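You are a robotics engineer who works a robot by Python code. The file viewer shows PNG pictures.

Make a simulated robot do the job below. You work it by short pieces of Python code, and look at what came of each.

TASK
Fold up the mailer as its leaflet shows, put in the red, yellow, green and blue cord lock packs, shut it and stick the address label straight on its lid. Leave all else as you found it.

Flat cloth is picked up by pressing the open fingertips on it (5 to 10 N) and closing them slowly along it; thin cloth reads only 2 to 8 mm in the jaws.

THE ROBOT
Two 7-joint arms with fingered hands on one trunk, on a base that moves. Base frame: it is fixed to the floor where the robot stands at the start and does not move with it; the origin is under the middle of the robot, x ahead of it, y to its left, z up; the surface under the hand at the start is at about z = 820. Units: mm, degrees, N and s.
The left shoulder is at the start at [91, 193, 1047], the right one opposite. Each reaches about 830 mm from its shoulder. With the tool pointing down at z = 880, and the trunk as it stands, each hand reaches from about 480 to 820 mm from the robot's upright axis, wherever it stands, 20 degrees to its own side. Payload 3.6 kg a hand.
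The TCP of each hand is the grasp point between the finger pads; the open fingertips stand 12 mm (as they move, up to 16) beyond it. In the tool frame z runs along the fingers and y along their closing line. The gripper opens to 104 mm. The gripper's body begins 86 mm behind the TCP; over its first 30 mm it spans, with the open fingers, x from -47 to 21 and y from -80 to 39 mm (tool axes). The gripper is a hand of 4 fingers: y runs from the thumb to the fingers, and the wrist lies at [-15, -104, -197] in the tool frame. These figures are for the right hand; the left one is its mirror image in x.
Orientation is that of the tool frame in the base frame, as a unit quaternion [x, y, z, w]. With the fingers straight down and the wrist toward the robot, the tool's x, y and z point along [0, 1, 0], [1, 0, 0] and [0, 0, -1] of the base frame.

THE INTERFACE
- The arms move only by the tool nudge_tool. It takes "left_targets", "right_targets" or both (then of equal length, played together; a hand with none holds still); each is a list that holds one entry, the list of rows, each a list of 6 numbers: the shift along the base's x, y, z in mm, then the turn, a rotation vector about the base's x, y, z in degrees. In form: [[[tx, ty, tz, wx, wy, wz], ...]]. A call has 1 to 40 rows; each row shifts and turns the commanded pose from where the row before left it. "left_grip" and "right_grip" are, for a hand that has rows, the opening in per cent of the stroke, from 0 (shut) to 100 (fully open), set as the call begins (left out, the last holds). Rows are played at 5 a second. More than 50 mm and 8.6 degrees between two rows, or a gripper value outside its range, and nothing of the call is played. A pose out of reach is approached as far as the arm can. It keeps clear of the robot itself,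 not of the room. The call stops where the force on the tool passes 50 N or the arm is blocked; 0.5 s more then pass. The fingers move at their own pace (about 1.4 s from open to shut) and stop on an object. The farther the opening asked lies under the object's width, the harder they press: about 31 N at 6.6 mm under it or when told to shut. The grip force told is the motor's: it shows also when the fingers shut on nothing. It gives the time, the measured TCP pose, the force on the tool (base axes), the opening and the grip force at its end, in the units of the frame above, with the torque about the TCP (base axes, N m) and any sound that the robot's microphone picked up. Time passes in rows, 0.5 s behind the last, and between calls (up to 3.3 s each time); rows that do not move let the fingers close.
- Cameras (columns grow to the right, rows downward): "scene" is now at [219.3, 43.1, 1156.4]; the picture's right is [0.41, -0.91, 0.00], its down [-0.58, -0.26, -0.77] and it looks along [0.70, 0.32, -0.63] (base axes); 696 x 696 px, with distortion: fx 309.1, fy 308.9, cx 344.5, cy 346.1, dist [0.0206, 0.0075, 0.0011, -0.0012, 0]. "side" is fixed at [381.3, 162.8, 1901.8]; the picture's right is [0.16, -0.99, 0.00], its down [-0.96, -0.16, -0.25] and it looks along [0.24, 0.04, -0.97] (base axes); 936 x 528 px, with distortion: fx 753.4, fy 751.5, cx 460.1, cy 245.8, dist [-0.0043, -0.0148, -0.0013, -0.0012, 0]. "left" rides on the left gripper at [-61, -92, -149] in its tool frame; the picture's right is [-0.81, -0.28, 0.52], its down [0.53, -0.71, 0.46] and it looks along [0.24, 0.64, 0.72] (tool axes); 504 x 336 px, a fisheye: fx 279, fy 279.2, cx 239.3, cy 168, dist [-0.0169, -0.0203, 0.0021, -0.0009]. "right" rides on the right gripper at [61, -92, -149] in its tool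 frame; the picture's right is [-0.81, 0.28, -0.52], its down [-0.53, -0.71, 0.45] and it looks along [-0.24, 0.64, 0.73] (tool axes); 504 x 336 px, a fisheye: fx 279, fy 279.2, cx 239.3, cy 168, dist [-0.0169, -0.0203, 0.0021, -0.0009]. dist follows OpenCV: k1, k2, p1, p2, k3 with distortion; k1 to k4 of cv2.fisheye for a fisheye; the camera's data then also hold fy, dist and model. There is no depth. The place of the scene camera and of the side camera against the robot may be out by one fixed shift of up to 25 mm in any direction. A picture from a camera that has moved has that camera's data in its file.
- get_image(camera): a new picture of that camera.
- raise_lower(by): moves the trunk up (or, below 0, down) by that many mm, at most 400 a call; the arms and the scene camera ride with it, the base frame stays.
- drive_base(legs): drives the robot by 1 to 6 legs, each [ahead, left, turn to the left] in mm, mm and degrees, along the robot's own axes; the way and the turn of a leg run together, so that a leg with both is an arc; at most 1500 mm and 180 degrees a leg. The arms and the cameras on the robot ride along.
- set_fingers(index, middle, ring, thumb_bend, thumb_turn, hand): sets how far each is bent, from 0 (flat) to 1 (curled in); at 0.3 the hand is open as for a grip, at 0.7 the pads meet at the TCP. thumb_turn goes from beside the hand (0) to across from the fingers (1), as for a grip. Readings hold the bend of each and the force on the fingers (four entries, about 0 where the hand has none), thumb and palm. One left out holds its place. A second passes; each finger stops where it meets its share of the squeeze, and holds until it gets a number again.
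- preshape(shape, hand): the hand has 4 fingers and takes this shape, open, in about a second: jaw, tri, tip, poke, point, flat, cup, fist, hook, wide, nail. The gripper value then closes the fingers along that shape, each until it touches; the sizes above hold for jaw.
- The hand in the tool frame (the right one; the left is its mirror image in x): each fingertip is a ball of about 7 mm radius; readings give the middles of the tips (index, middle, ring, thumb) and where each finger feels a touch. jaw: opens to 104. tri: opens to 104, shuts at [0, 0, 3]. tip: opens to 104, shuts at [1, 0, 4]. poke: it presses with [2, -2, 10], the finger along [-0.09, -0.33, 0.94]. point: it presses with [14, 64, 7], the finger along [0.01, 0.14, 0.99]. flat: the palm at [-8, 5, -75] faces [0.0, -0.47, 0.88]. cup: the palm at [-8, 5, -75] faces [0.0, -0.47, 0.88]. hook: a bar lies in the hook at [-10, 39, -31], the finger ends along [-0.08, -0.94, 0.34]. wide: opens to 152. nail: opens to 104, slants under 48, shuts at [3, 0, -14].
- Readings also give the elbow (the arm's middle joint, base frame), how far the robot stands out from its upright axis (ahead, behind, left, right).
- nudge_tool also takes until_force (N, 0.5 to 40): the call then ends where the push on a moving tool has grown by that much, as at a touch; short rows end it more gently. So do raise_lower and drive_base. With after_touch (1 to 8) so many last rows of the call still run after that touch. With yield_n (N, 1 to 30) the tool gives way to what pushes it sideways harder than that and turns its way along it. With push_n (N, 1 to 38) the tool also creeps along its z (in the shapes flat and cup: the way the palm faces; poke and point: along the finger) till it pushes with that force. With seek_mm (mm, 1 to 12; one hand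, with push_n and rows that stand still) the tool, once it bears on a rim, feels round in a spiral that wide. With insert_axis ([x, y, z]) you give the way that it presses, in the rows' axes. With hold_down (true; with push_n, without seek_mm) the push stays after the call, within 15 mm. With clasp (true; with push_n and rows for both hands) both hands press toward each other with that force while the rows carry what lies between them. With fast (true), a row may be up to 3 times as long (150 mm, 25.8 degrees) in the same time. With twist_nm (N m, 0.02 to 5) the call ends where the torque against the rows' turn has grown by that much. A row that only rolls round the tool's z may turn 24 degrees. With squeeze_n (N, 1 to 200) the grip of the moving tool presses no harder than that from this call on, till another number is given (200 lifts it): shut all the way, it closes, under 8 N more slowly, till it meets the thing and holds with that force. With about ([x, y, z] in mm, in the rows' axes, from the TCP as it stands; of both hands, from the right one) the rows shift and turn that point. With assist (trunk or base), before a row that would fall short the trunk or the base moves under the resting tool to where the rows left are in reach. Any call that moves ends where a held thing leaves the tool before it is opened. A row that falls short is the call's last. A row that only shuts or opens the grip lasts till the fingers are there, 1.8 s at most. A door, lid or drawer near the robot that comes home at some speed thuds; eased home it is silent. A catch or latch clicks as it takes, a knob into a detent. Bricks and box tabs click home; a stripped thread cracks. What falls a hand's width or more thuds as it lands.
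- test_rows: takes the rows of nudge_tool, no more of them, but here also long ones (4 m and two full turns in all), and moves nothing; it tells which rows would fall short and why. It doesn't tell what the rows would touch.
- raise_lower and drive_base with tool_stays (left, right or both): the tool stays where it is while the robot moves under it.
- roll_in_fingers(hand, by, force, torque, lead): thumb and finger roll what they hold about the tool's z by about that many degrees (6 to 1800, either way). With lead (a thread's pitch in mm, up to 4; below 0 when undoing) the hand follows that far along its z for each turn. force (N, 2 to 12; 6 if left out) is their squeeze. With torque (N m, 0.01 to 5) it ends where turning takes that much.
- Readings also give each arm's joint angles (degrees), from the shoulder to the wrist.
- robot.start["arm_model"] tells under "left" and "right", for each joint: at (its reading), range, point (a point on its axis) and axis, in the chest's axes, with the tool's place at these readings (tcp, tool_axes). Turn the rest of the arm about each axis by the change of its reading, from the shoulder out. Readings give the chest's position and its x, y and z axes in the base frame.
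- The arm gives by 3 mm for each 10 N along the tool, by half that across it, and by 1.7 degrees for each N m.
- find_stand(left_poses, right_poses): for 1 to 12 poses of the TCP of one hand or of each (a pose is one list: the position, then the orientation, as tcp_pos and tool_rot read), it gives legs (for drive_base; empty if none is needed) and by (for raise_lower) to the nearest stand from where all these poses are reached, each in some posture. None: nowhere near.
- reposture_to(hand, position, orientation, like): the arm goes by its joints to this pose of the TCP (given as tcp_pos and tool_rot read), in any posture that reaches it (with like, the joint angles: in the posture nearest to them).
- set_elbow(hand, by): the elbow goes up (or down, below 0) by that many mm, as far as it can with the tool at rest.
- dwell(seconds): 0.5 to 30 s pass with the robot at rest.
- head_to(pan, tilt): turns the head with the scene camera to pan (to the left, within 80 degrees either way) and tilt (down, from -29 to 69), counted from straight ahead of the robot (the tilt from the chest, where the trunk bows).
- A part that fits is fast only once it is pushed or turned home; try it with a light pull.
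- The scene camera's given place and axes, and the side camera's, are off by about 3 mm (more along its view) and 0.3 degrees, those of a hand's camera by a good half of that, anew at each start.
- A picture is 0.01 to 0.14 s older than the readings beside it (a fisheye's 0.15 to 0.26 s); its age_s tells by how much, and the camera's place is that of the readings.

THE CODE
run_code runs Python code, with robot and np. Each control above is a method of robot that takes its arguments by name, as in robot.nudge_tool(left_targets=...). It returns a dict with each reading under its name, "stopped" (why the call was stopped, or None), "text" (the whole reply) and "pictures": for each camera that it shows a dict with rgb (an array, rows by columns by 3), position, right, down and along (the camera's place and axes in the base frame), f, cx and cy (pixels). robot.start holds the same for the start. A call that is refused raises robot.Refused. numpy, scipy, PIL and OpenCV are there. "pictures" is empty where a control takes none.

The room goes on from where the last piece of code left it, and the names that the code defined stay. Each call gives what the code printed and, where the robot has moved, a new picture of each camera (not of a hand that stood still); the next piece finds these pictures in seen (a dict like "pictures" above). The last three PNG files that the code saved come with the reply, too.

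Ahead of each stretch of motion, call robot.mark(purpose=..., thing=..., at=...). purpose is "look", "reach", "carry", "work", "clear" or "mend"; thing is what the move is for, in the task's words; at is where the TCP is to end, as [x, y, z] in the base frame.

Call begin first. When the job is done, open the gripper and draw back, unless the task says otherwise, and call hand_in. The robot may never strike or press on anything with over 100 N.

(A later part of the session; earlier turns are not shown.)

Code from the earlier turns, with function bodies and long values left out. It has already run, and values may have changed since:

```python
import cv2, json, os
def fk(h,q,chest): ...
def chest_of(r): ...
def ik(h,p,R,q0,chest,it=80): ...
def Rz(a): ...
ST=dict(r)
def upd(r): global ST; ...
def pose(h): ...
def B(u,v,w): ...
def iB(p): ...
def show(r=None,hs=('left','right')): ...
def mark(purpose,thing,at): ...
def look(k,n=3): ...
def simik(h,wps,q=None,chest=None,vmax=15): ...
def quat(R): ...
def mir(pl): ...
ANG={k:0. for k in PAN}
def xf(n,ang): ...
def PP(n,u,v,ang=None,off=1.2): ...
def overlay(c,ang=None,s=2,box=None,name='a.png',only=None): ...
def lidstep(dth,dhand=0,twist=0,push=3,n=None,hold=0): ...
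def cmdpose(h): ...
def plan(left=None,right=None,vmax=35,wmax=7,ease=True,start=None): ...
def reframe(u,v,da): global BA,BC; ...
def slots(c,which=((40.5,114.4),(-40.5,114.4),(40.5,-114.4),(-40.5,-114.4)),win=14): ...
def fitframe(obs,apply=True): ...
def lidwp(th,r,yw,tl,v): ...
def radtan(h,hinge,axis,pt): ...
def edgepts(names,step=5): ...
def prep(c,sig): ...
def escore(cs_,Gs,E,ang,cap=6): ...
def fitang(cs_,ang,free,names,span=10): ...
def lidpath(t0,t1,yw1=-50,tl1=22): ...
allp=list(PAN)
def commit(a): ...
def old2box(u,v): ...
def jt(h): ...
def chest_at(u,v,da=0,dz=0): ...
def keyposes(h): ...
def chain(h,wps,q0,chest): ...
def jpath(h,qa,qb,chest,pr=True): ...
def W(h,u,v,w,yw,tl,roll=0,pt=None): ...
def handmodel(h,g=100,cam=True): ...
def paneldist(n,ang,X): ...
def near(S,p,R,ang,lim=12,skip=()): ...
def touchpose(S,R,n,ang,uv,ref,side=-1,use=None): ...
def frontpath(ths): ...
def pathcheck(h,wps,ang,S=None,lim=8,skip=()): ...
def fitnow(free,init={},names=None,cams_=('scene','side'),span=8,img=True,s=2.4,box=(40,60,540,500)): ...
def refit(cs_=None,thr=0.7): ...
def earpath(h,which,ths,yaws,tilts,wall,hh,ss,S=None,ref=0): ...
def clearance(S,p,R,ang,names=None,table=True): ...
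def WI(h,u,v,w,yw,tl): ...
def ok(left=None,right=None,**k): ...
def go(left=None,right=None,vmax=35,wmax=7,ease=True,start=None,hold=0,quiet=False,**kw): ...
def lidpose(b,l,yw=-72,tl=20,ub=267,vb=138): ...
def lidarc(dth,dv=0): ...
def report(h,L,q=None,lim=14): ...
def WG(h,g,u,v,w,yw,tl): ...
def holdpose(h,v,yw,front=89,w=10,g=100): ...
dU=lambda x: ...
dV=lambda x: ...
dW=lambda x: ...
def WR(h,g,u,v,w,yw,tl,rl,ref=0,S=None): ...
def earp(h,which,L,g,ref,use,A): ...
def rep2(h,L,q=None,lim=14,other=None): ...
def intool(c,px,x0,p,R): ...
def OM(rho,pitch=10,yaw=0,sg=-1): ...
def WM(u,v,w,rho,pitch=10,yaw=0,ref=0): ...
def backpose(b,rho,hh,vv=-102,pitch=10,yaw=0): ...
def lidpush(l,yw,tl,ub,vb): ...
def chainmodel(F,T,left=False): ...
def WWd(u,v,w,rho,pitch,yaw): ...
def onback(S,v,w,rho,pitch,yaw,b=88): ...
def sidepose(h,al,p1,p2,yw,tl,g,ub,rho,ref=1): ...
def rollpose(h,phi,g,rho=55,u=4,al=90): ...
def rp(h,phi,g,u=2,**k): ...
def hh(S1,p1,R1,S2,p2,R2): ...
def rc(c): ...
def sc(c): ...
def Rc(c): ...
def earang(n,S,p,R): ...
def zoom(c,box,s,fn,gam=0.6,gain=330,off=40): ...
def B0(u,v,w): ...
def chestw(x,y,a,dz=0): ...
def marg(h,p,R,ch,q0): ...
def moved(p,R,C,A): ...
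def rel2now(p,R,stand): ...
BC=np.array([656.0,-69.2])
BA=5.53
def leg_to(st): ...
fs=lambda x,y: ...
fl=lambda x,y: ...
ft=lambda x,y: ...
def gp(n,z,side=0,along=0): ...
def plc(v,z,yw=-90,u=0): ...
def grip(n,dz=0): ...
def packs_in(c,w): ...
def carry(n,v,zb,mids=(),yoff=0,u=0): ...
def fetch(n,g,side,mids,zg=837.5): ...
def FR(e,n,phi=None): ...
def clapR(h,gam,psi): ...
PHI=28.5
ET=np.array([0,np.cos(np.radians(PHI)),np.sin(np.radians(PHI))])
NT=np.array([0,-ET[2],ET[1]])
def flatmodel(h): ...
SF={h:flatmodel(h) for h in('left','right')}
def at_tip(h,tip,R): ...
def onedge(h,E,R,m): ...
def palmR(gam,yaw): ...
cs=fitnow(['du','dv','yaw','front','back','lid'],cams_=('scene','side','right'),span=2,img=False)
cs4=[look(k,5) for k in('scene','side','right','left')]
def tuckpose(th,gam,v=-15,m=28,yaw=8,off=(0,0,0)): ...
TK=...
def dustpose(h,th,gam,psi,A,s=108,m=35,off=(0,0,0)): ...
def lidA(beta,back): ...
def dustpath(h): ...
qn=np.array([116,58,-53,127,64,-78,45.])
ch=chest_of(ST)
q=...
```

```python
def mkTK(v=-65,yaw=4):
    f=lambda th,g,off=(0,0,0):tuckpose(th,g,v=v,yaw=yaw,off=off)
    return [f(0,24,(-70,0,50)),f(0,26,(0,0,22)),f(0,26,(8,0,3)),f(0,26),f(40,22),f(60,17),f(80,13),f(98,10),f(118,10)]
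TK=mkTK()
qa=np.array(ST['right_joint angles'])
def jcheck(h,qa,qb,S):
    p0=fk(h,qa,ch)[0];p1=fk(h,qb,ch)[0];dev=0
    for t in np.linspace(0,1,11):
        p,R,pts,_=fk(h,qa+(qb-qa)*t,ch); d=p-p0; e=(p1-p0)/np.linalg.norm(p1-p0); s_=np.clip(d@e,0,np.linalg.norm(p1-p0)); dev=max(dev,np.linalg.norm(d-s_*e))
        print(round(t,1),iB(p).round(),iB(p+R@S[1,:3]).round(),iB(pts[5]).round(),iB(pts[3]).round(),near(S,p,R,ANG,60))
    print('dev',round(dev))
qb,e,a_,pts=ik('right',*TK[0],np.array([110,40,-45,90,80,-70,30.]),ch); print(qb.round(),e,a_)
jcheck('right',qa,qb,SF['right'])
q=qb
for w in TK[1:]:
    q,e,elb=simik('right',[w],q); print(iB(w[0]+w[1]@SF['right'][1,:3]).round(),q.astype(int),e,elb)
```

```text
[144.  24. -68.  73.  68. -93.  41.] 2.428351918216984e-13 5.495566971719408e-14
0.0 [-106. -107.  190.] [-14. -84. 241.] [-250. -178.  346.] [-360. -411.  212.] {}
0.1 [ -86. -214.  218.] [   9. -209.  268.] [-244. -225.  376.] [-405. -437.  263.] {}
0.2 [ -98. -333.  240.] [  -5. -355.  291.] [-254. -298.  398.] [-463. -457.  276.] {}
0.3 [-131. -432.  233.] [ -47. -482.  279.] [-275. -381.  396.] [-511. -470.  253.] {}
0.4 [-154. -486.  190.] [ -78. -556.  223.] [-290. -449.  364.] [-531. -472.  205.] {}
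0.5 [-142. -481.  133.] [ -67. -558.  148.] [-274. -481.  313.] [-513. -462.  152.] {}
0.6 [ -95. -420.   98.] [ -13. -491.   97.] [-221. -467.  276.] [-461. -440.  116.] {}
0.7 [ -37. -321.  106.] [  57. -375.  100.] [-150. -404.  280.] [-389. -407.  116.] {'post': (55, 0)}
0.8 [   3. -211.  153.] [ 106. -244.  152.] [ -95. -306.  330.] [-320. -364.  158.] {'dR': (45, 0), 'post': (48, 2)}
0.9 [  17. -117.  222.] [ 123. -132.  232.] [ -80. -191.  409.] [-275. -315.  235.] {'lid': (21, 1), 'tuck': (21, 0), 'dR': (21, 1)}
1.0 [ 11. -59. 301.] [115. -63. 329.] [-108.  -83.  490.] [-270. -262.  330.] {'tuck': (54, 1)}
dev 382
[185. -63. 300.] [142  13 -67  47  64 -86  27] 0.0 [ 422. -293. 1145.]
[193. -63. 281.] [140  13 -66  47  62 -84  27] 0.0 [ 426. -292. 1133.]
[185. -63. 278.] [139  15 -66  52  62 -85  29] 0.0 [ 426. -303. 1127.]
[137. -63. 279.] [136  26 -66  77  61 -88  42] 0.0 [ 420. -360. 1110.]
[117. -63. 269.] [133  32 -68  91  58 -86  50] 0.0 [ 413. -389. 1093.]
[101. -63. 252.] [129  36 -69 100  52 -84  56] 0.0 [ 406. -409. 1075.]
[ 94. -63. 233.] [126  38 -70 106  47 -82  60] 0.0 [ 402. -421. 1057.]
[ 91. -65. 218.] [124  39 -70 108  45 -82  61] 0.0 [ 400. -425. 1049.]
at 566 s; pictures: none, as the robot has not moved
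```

```python
def jdev(h,qa,qb):
    P_=np.array([fk(h,qa+(qb-qa)*t,ch)[0] for t in np.linspace(0,1,13)]); e=P_[-1]-P_[0]; Ln=np.linalg.norm(e); e/=Ln
    s_=np.clip((P_-P_[0])@e,0,Ln); return np.linalg.norm(P_-P_[0]-s_[:,None]*e,axis=1).max(), min(P_[0,2],P_[-1,2])-P_[:,2].min(), np.linalg.norm(np.diff(P_,axis=0),axis=1).sum()
res_=[]
for u in (-220,-170,-120):
  for v in (-240,-290,-340):
    for w in (200,260):
      for yw in (5,25):
        for qs in ([100,80,-40,130,70,-70,30],[70,80,-10,130,90,-70,30]):
            R=palmR(15,yw); qb,e,a_,pts=ik('right',B(u,v,w),R,np.array(qs,float),ch,it=30)
            if e<1 and qb[0]>60:
                d,sk,ln=jdev('right',qa,qb); res_.append((round(ln+np.linalg.norm(B(u,v,w)-TK[0][0])),round(d),round(sk),u,v,w,yw,qb.round().astype(int).tolist(),pts[3].round().tolist()))
for x in sorted([x for x in res_ if x[1]<170 and x[2]<40])[:14]: print(x)
```

```text
(506, 29, 0, -220, -240, 260, 25, [69, 98, 8, 126, 108, -69, 17], [152.0, -582.0, 1102.0])
(515, 32, 0, -220, -240, 200, 5, [76, 103, -9, 141, 86, -66, 49], [132.0, -580.0, 1116.0])
(519, 29, 0, -220, -240, 200, 25, [89, 105, -26, 134, 104, -55, 15], [116.0, -582.0, 1106.0])
(526, 21, 0, -170, -290, 200, 25, [80, 99, -20, 119, 105, -57, 4], [148.0, -584.0, 1092.0])
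(527, 29, 0, -170, -290, 200, 5, [71, 99, -9, 129, 85, -63, 37], [151.0, -582.0, 1100.0])
(545, 44, 0, -220, -240, 200, 25, [100, 100, -34, 134, 102, -59, 17], [128.0, -586.0, 1085.0])
(554, 62, 0, -170, -240, 200, 25, [83, 83, -14, 126, 92, -71, 18], [204.0, -578.0, 1038.0])
(559, 64, 0, -170, -240, 200, 25, [101, 87, -34, 126, 93, -67, 18], [195.0, -580.0, 1054.0])
(569, 32, 0, -170, -290, 200, 25, [98, 95, -35, 119, 102, -62, 5], [158.0, -585.0, 1071.0])
(573, 29, 0, -220, -290, 260, 5, [83, 105, -8, 129, 98, -70, 33], [117.0, -580.0, 1118.0])
(576, 60, 0, -220, -240, 200, 5, [101, 93, -28, 141, 83, -77, 48], [164.0, -585.0, 1070.0])
(581, 31, 0, -220, -290, 260, 25, [94, 101, -20, 120, 113, -69, 5], [126.0, -584.0, 1095.0])
(585, 27, 0, -220, -290, 200, 25, [99, 108, -39, 127, 112, -55, 1], [91.0, -581.0, 1102.0])
(585, 29, 0, -220, -290, 200, 5, [90, 112, -29, 136, 92, -56, 36], [84.0, -575.0, 1125.0])
at 566 s; pictures: none, as the robot has not moved
```

```python
pT,RT=B(-170,-240,200),palmR(15,25)
mark('reach','tuck flap of the mailer',TK[0][0])
r=upd(robot.reposture_to(hand='right',position=[float(x) for x in pT],orientation=[float(x) for x in quat(RT)],like=[101,87,-34,126,93,-67,18])); show(r,['right'])
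wps=[(TK[0][0],TK[0][1]),(*TK[1],22),(*TK[2],12)]
pathcheck('right',wps,ANG,SF['right'],lim=30)
print(simik('right',wps)); ok(right=wps+TK[3:])
```

```text
t 571.5 stopped: None
right tcp [ 507.  -322.4 1020.5] box [-170.4 -239.3  200.5] F [-0.2  0.2 -0.3] w 95.9 flat ff [0.0, 0.1, 0.1, 0.0, 0.0, 0.1]
   tips(box) [[-96.1, -191.5, 246.5], [-76.4, -207.6, 243.8], [-76.5, -231.7, 246.4], [-147.9, -183.9, 258.8]] q [88.0, 86.0, -22.0, 126.0, 92.0, -68.0, 18.0] elb [ 196. -580. 1054.]
right near: {'tuck': (6, 5, 0.96)}
(array([139.,  14., -67.,  48.,  63., -84.,  28.]), np.float64(0.0), array([ 427., -297., 1136.]))
at 572 s; pictures: scene, right, side
```

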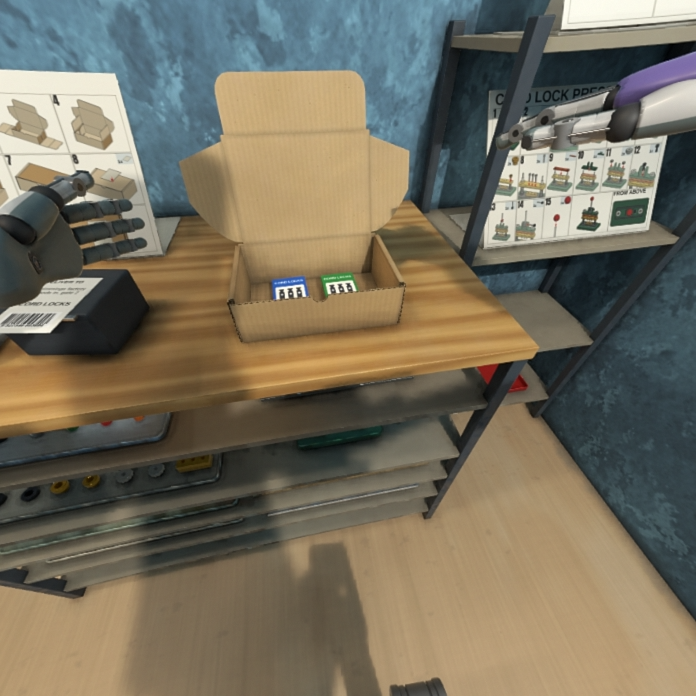

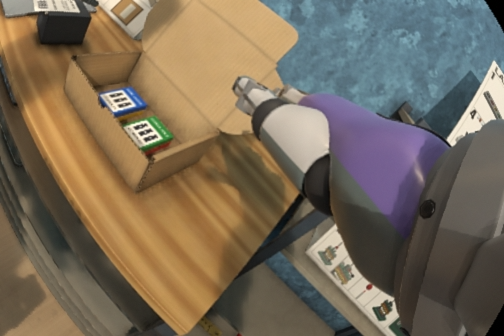

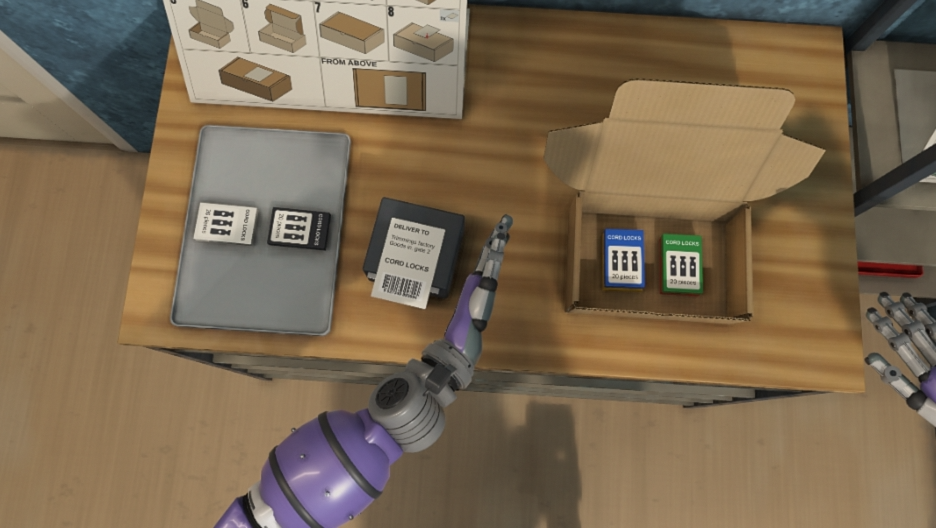

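```python
mark('reach','tuck flap of the mailer',TK[2][0])
r=go(right=wps,vmax=40,wmax=7)
mark('work','tuck flap of the mailer',TK[5][0])
r=go(right=TK[3:6],vmax=11,wmax=4)
cs=fitnow(['lid','tuck','back'],{'tuck':60},cams_=('scene','side','left'),span=14,img=False)
overlay(cs[0],ANG,3,(130,0,470,380),'a.png'); overlay(cs[2],ANG,2.6,None,'c.png')
```

```text
t 575.0 stopped: None
right tcp [ 749.3 -122.5 1077. ] box [ 87.9 -60.5 257. ] F [ 0.6  0.  -0.3] w 95.9 flat ff [0.0, 0.0, 0.0, 0.0, 0.1, 0.1]
   tips(box) [[181.5, -42.7, 285.9], [193.2, -64.8, 281.3], [185.0, -87.2, 285.7], [139.0, -16.0, 306.7]] q [134.0, 12.0, -54.0, 49.0, 51.0, -88.0, 25.0] elb [ 433. -287. 1117.]
  > right joints allow a turn about the tool's z of: [40.0, -40.0]
t 577.4 stopped: None
right tcp [ 677.  -127.3 1060.6] box [ 15.4 -59.2 240.6] F [ 1.  -0.6 16.5] w 0.0 flat ff [8.1, 3.7, 4.6, 0.0, 0.0, 0.0]
   tips(box) [[104.4, -41.2, 292.8], [114.8, -63.7, 287.8], [107.8, -85.8, 291.6], [55.7, -15.2, 299.9]] q [124.0, 28.0, -54.0, 92.0, 47.0, -93.0, 45.0] elb [ 424. -374. 1058.]
  > right_touch: [[12.2, 88.6, -32.9], [-8.9, 87.2, -34.2], [-30.8, 86.2, -32.6], -]
  > right joints allow a turn about the tool's z of: [100.0, -100.0]
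{'lid': 1.4, 'tuck': 70.0, 'back': 86.7} 1.927
at 577 s; pictures: scene, right, side, a.png, c.png
```

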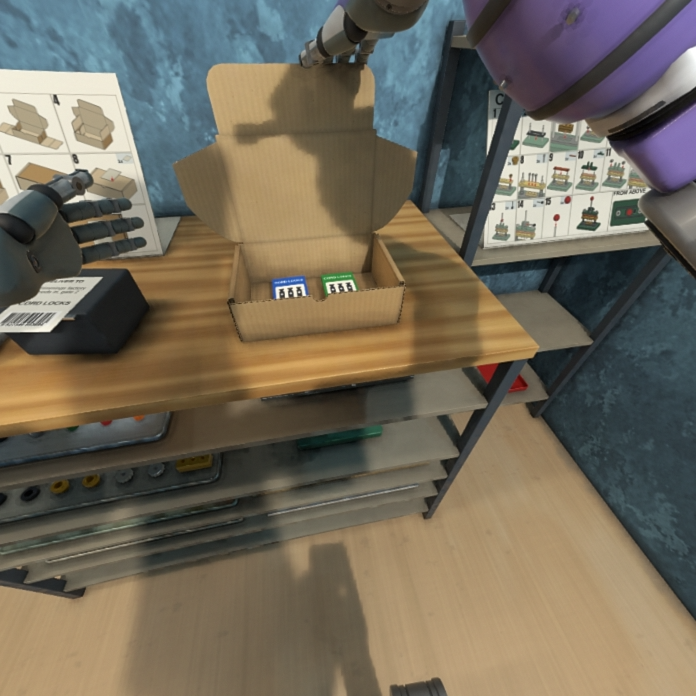

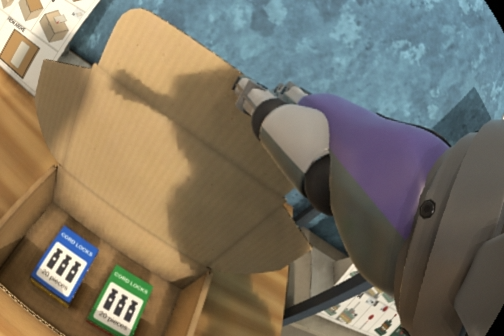

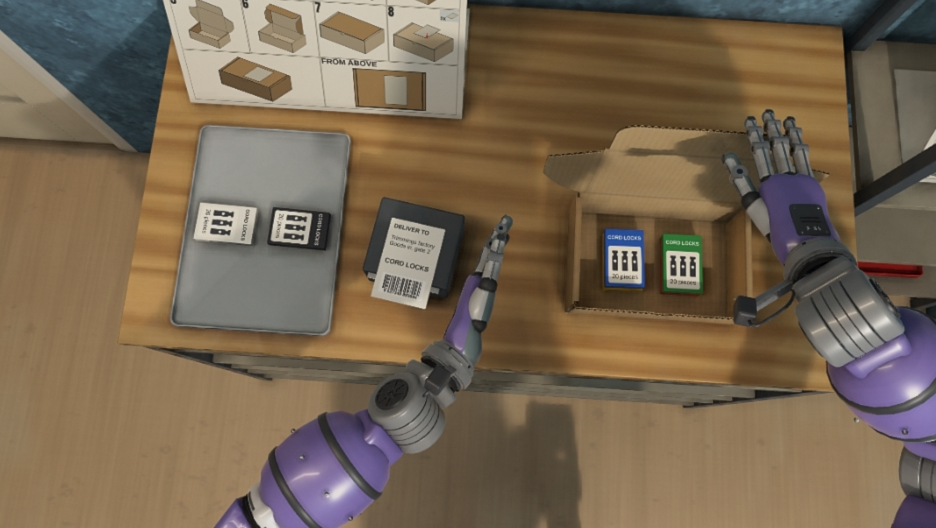

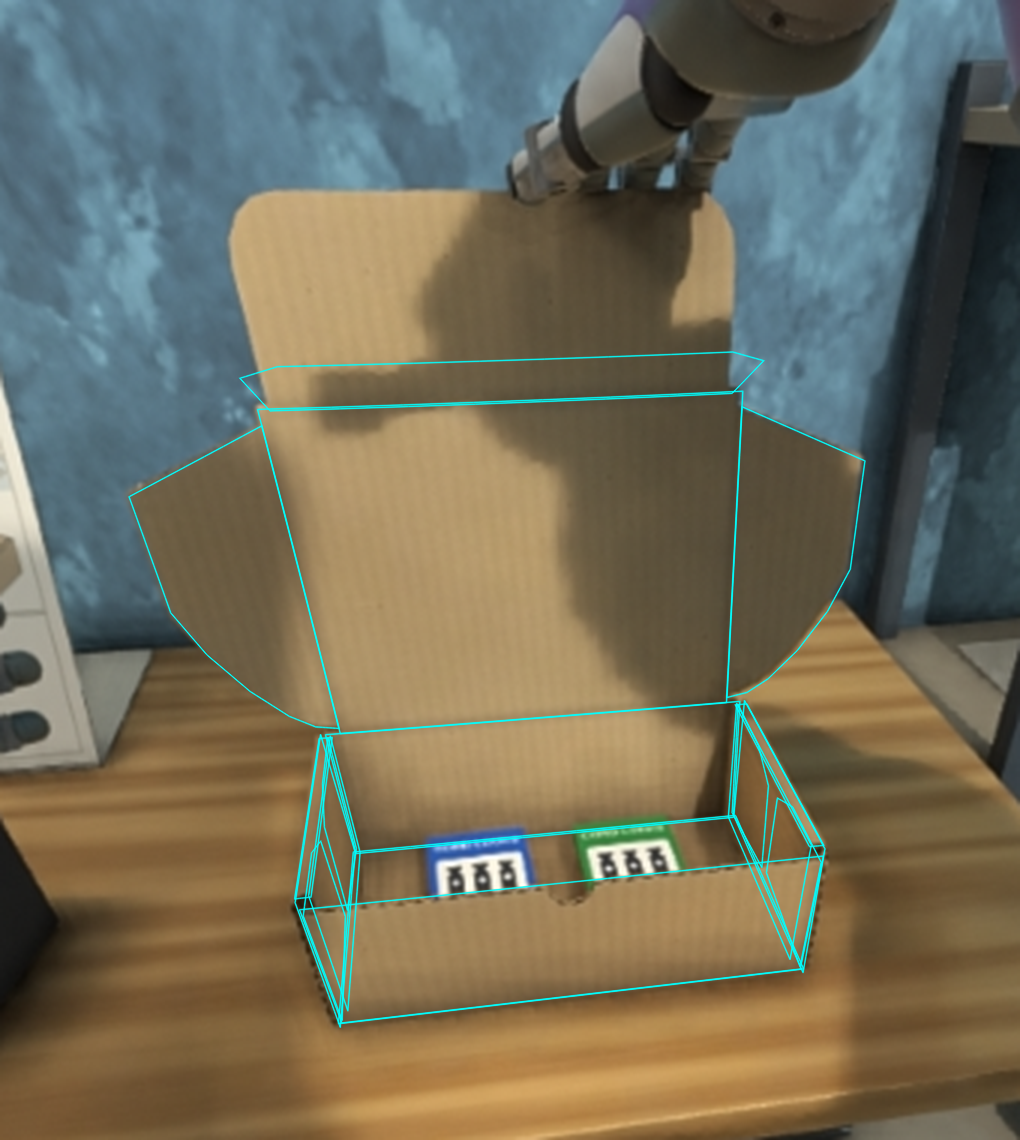

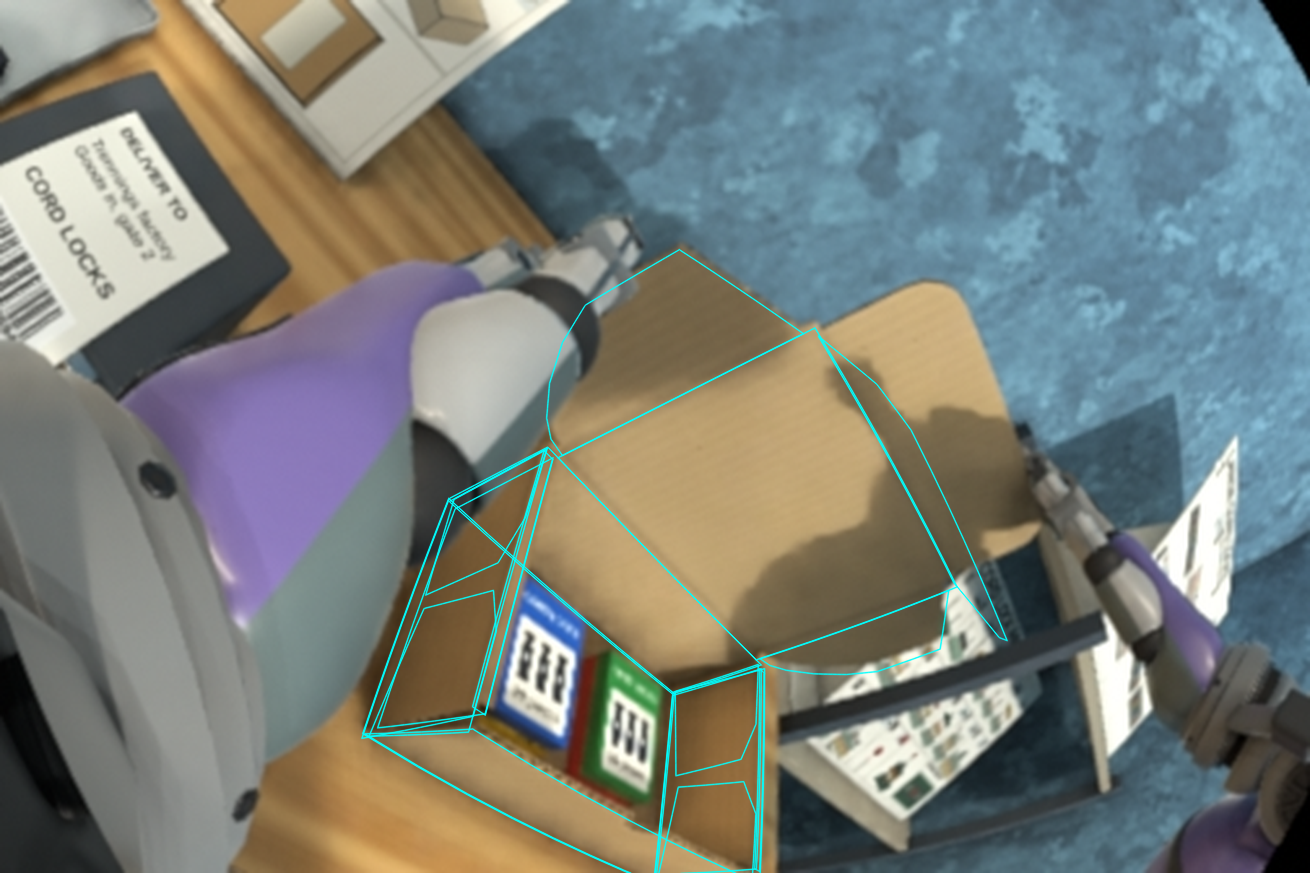

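```python
cs=fitnow(['lid','tuck','back'],{'tuck':0,'lid':0,'back':86},cams_=('scene','side','left','right'),span=5,img=False)
A=dict(ANG); Rl=clapR('left',15,12)
Pk=PP('dL',151+118,122,A); print(iB(Pk))
wps=[at_tip('left',Pk+dU(-35)+dV(12),Rl),(*at_tip('left',Pk+dU(-12),Rl),12),(*at_tip('left',Pk+dU(10),Rl),6)]
pathcheck('left',wps[:2],ANG,SF['left'],lim=30); print(simik('left',wps), hh(SF['left'],*wps[2][:2],SF['right'],*pose('right')))
mark('work','tuck flap of the mailer',wps[-1][0])
r=go(left=wps,vmax=30,wmax=5); show(r,['right'])
cs=fitnow(['lid','tuck','back'],{'tuck':50,'lid':-8,'back':84},cams_=('scene','side','left','right'),span=12,img=False)
overlay(cs[0],ANG,3,(130,0,470,380),'a.png'); overlay(cs[3],ANG,2.6,None,'c.png')
```

```text
{'lid': 0.5, 'tuck': 2.5, 'back': 86.3} 2.448
[ 86.97 122.   193.89]
left near: {'dL': (4, 1, 0.91), 'lid': (9, 1, 0.91), 'tuck': (21, 0, 0.91)}
(array([ 86.,  36., -33., 106.,  57., -45., 103.]), np.float64(0.0), array([289., 300., 906.])) (146, 3, 3)
t 581.0 stopped: None
left tcp [ 654.3    8.1 1045. ] box [  4.2  77.6 225. ] F [-0.7 -0.1  1.7] w 96.3 flat ff [0.1, 0.0, 0.0, 0.0, 0.0, 0.0]
   tips(box) [[92.9, 123.8, 219.0], [98.1, 121.2, 193.6], [84.1, 124.3, 173.8], [55.9, 137.2, 254.7]] q [116.0, 52.0, -76.0, 106.0, 50.0, -22.0, 134.0] elb [ 281.  355. 1024.]
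  > right_touch: [[12.3, 80.9, -29.6], -, -, -]
  > left joints allow a turn about the tool's z of: [150.0, -140.0]
t 581.0 stopped: None
right tcp [ 676.9 -126.  1052.5] box [ 15.4 -57.9 232.5] F [-0.2 -0.8  7. ] w 0.0 flat ff [6.4, 0.0, 0.0, 0.0, 0.1, 0.0]
   tips(box) [[103.9, -39.2, 277.1], [115.1, -61.9, 273.8], [108.8, -83.9, 276.2], [57.7, -13.7, 290.2]] q [123.0, 28.0, -54.0, 91.0, 48.0, -94.0, 45.0] elb [ 424. -372. 1063.]
  > right_touch: [[12.3, 80.9, -29.6], -, -, -]
  > left joints allow a turn about the tool's z of: [150.0, -140.0]
{'lid': -2.1, 'tuck': 49.4, 'back': 78.5} 2.04
at 581 s; pictures: scene, right, left, side, a.png, c.png
```

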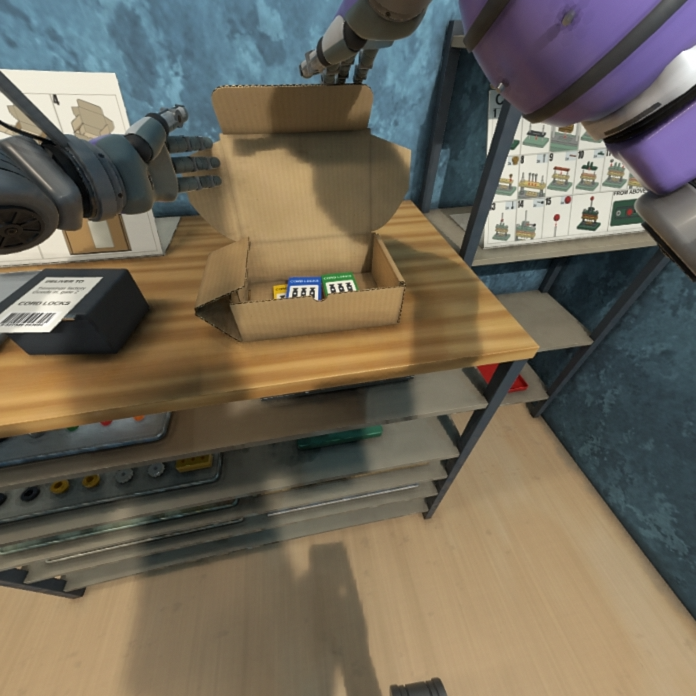

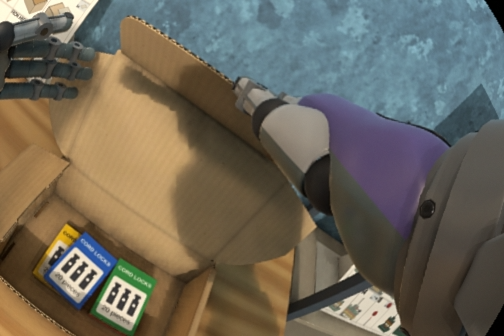

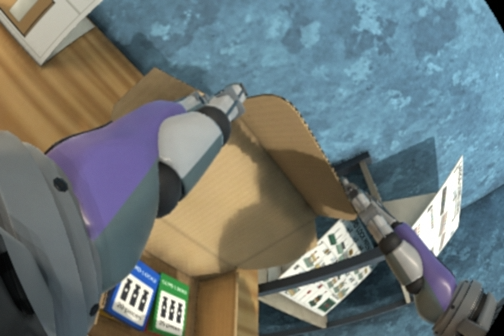

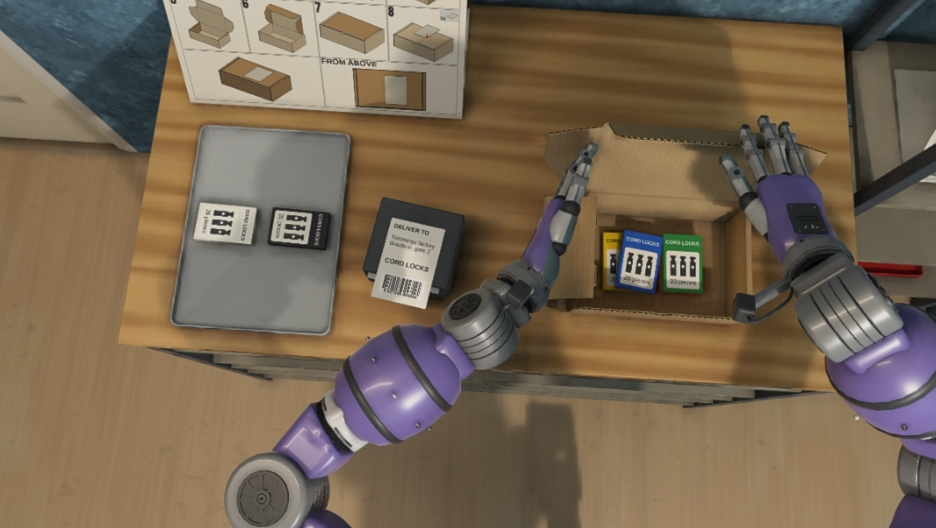

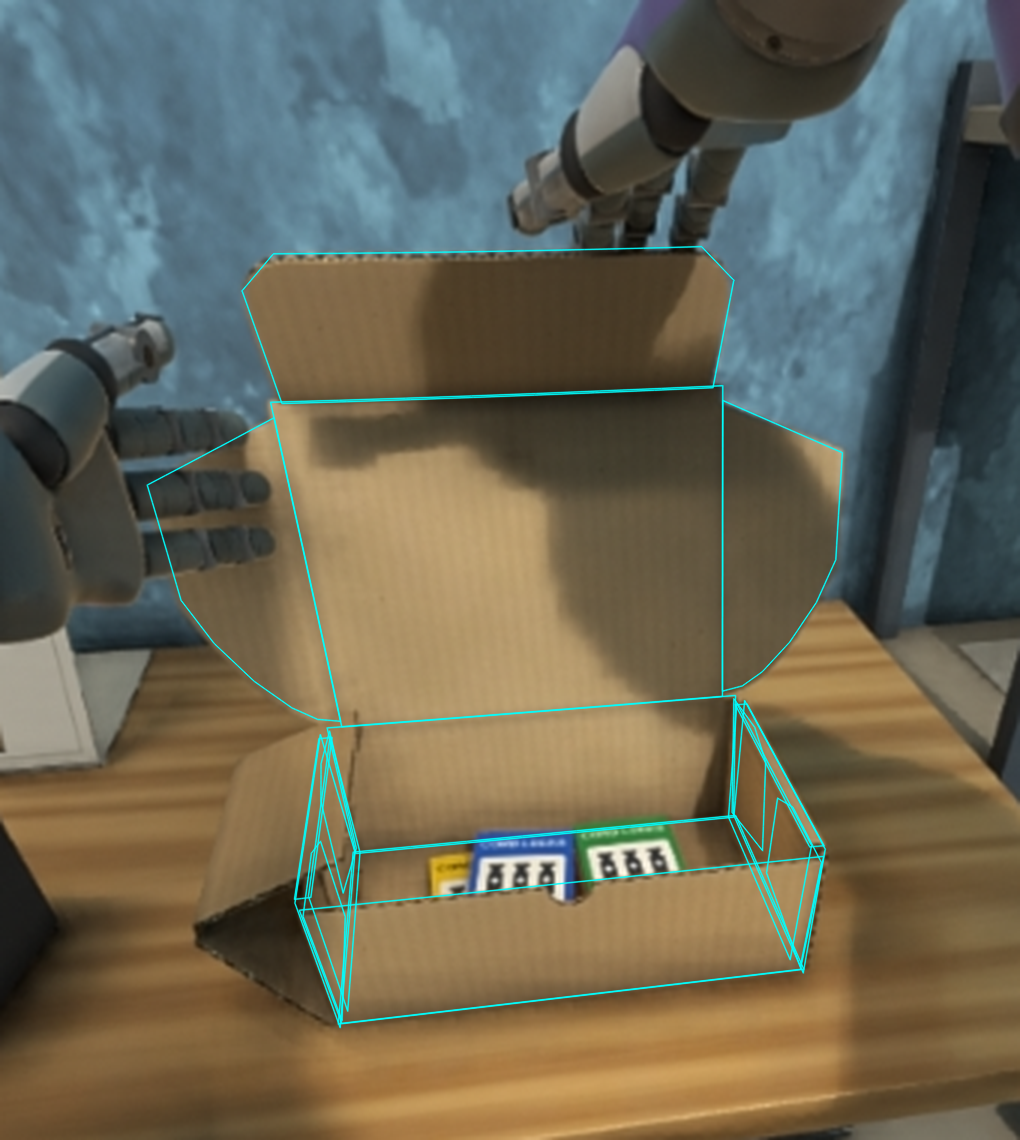

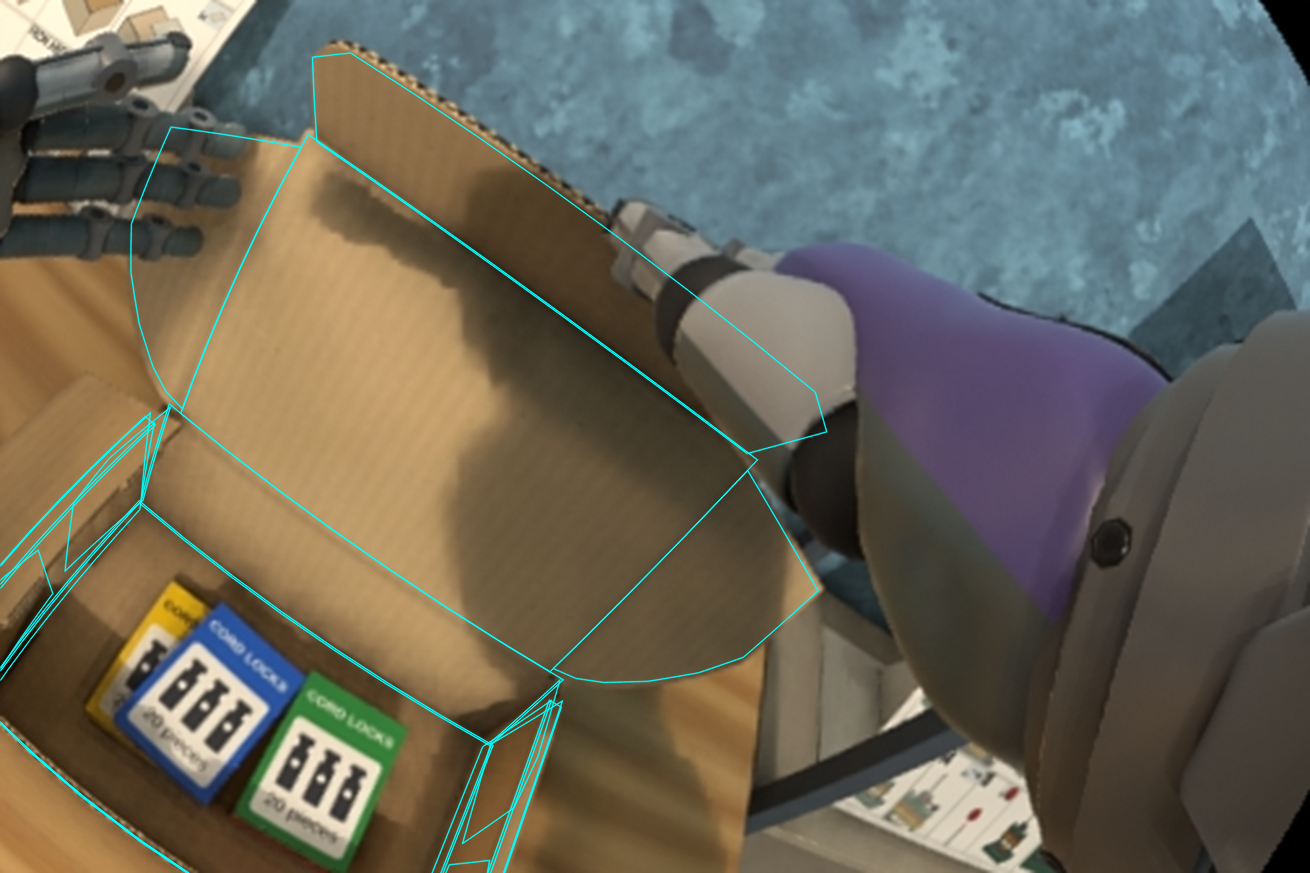

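```python
cs={n:look(n,3) for n in ('scene','side','left','right')}
from PIL import Image
Image.fromarray(cv2.resize(cs['scene']['rgb'],None,fx=1.6,fy=1.6,interpolation=cv2.INTER_CUBIC)).save('a.png')
Image.fromarray(cv2.resize(cs['side']['rgb'],None,fx=1.6,fy=1.6,interpolation=cv2.INTER_CUBIC)).save('b.png')
Image.fromarray(cv2.resize(np.vstack([cs['left']['rgb'],cs['right']['rgb']]),None,fx=1.8,fy=1.8,interpolation=cv2.INTER_CUBIC)).save('c.png')
show()
```

```text
t 581.0 stopped: None
left tcp [ 654.3    8.1 1045. ] box [  4.2  77.6 225. ] F [-0.7 -0.1  1.7] w 96.3 flat ff [0.1, 0.0, 0.0, 0.0, 0.0, 0.0]
   tips(box) [[92.9, 123.8, 219.0], [98.1, 121.2, 193.6], [84.1, 124.3, 173.8], [55.9, 137.2, 254.7]] q [116.0, 52.0, -76.0, 106.0, 50.0, -22.0, 134.0] elb [ 281.  355. 1024.]
right tcp [ 676.9 -126.  1052.5] box [ 15.4 -57.9 232.5] F [-0.2 -0.8  7. ] w 0.0 flat ff [6.4, 0.0, 0.0, 0.0, 0.1, 0.0]
   tips(box) [[103.9, -39.2, 277.1], [115.1, -61.9, 273.8], [108.8, -83.9, 276.2], [57.7, -13.7, 290.2]] q [123.0, 28.0, -54.0, 91.0, 48.0, -94.0, 45.0] elb [ 424. -372. 1063.]
  > right_touch: [[12.3, 80.9, -29.6], -, -, -]
  > left joints allow a turn about the tool's z of: [150.0, -140.0]
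at 581 s; pictures: a.png, b.png, c.png
```

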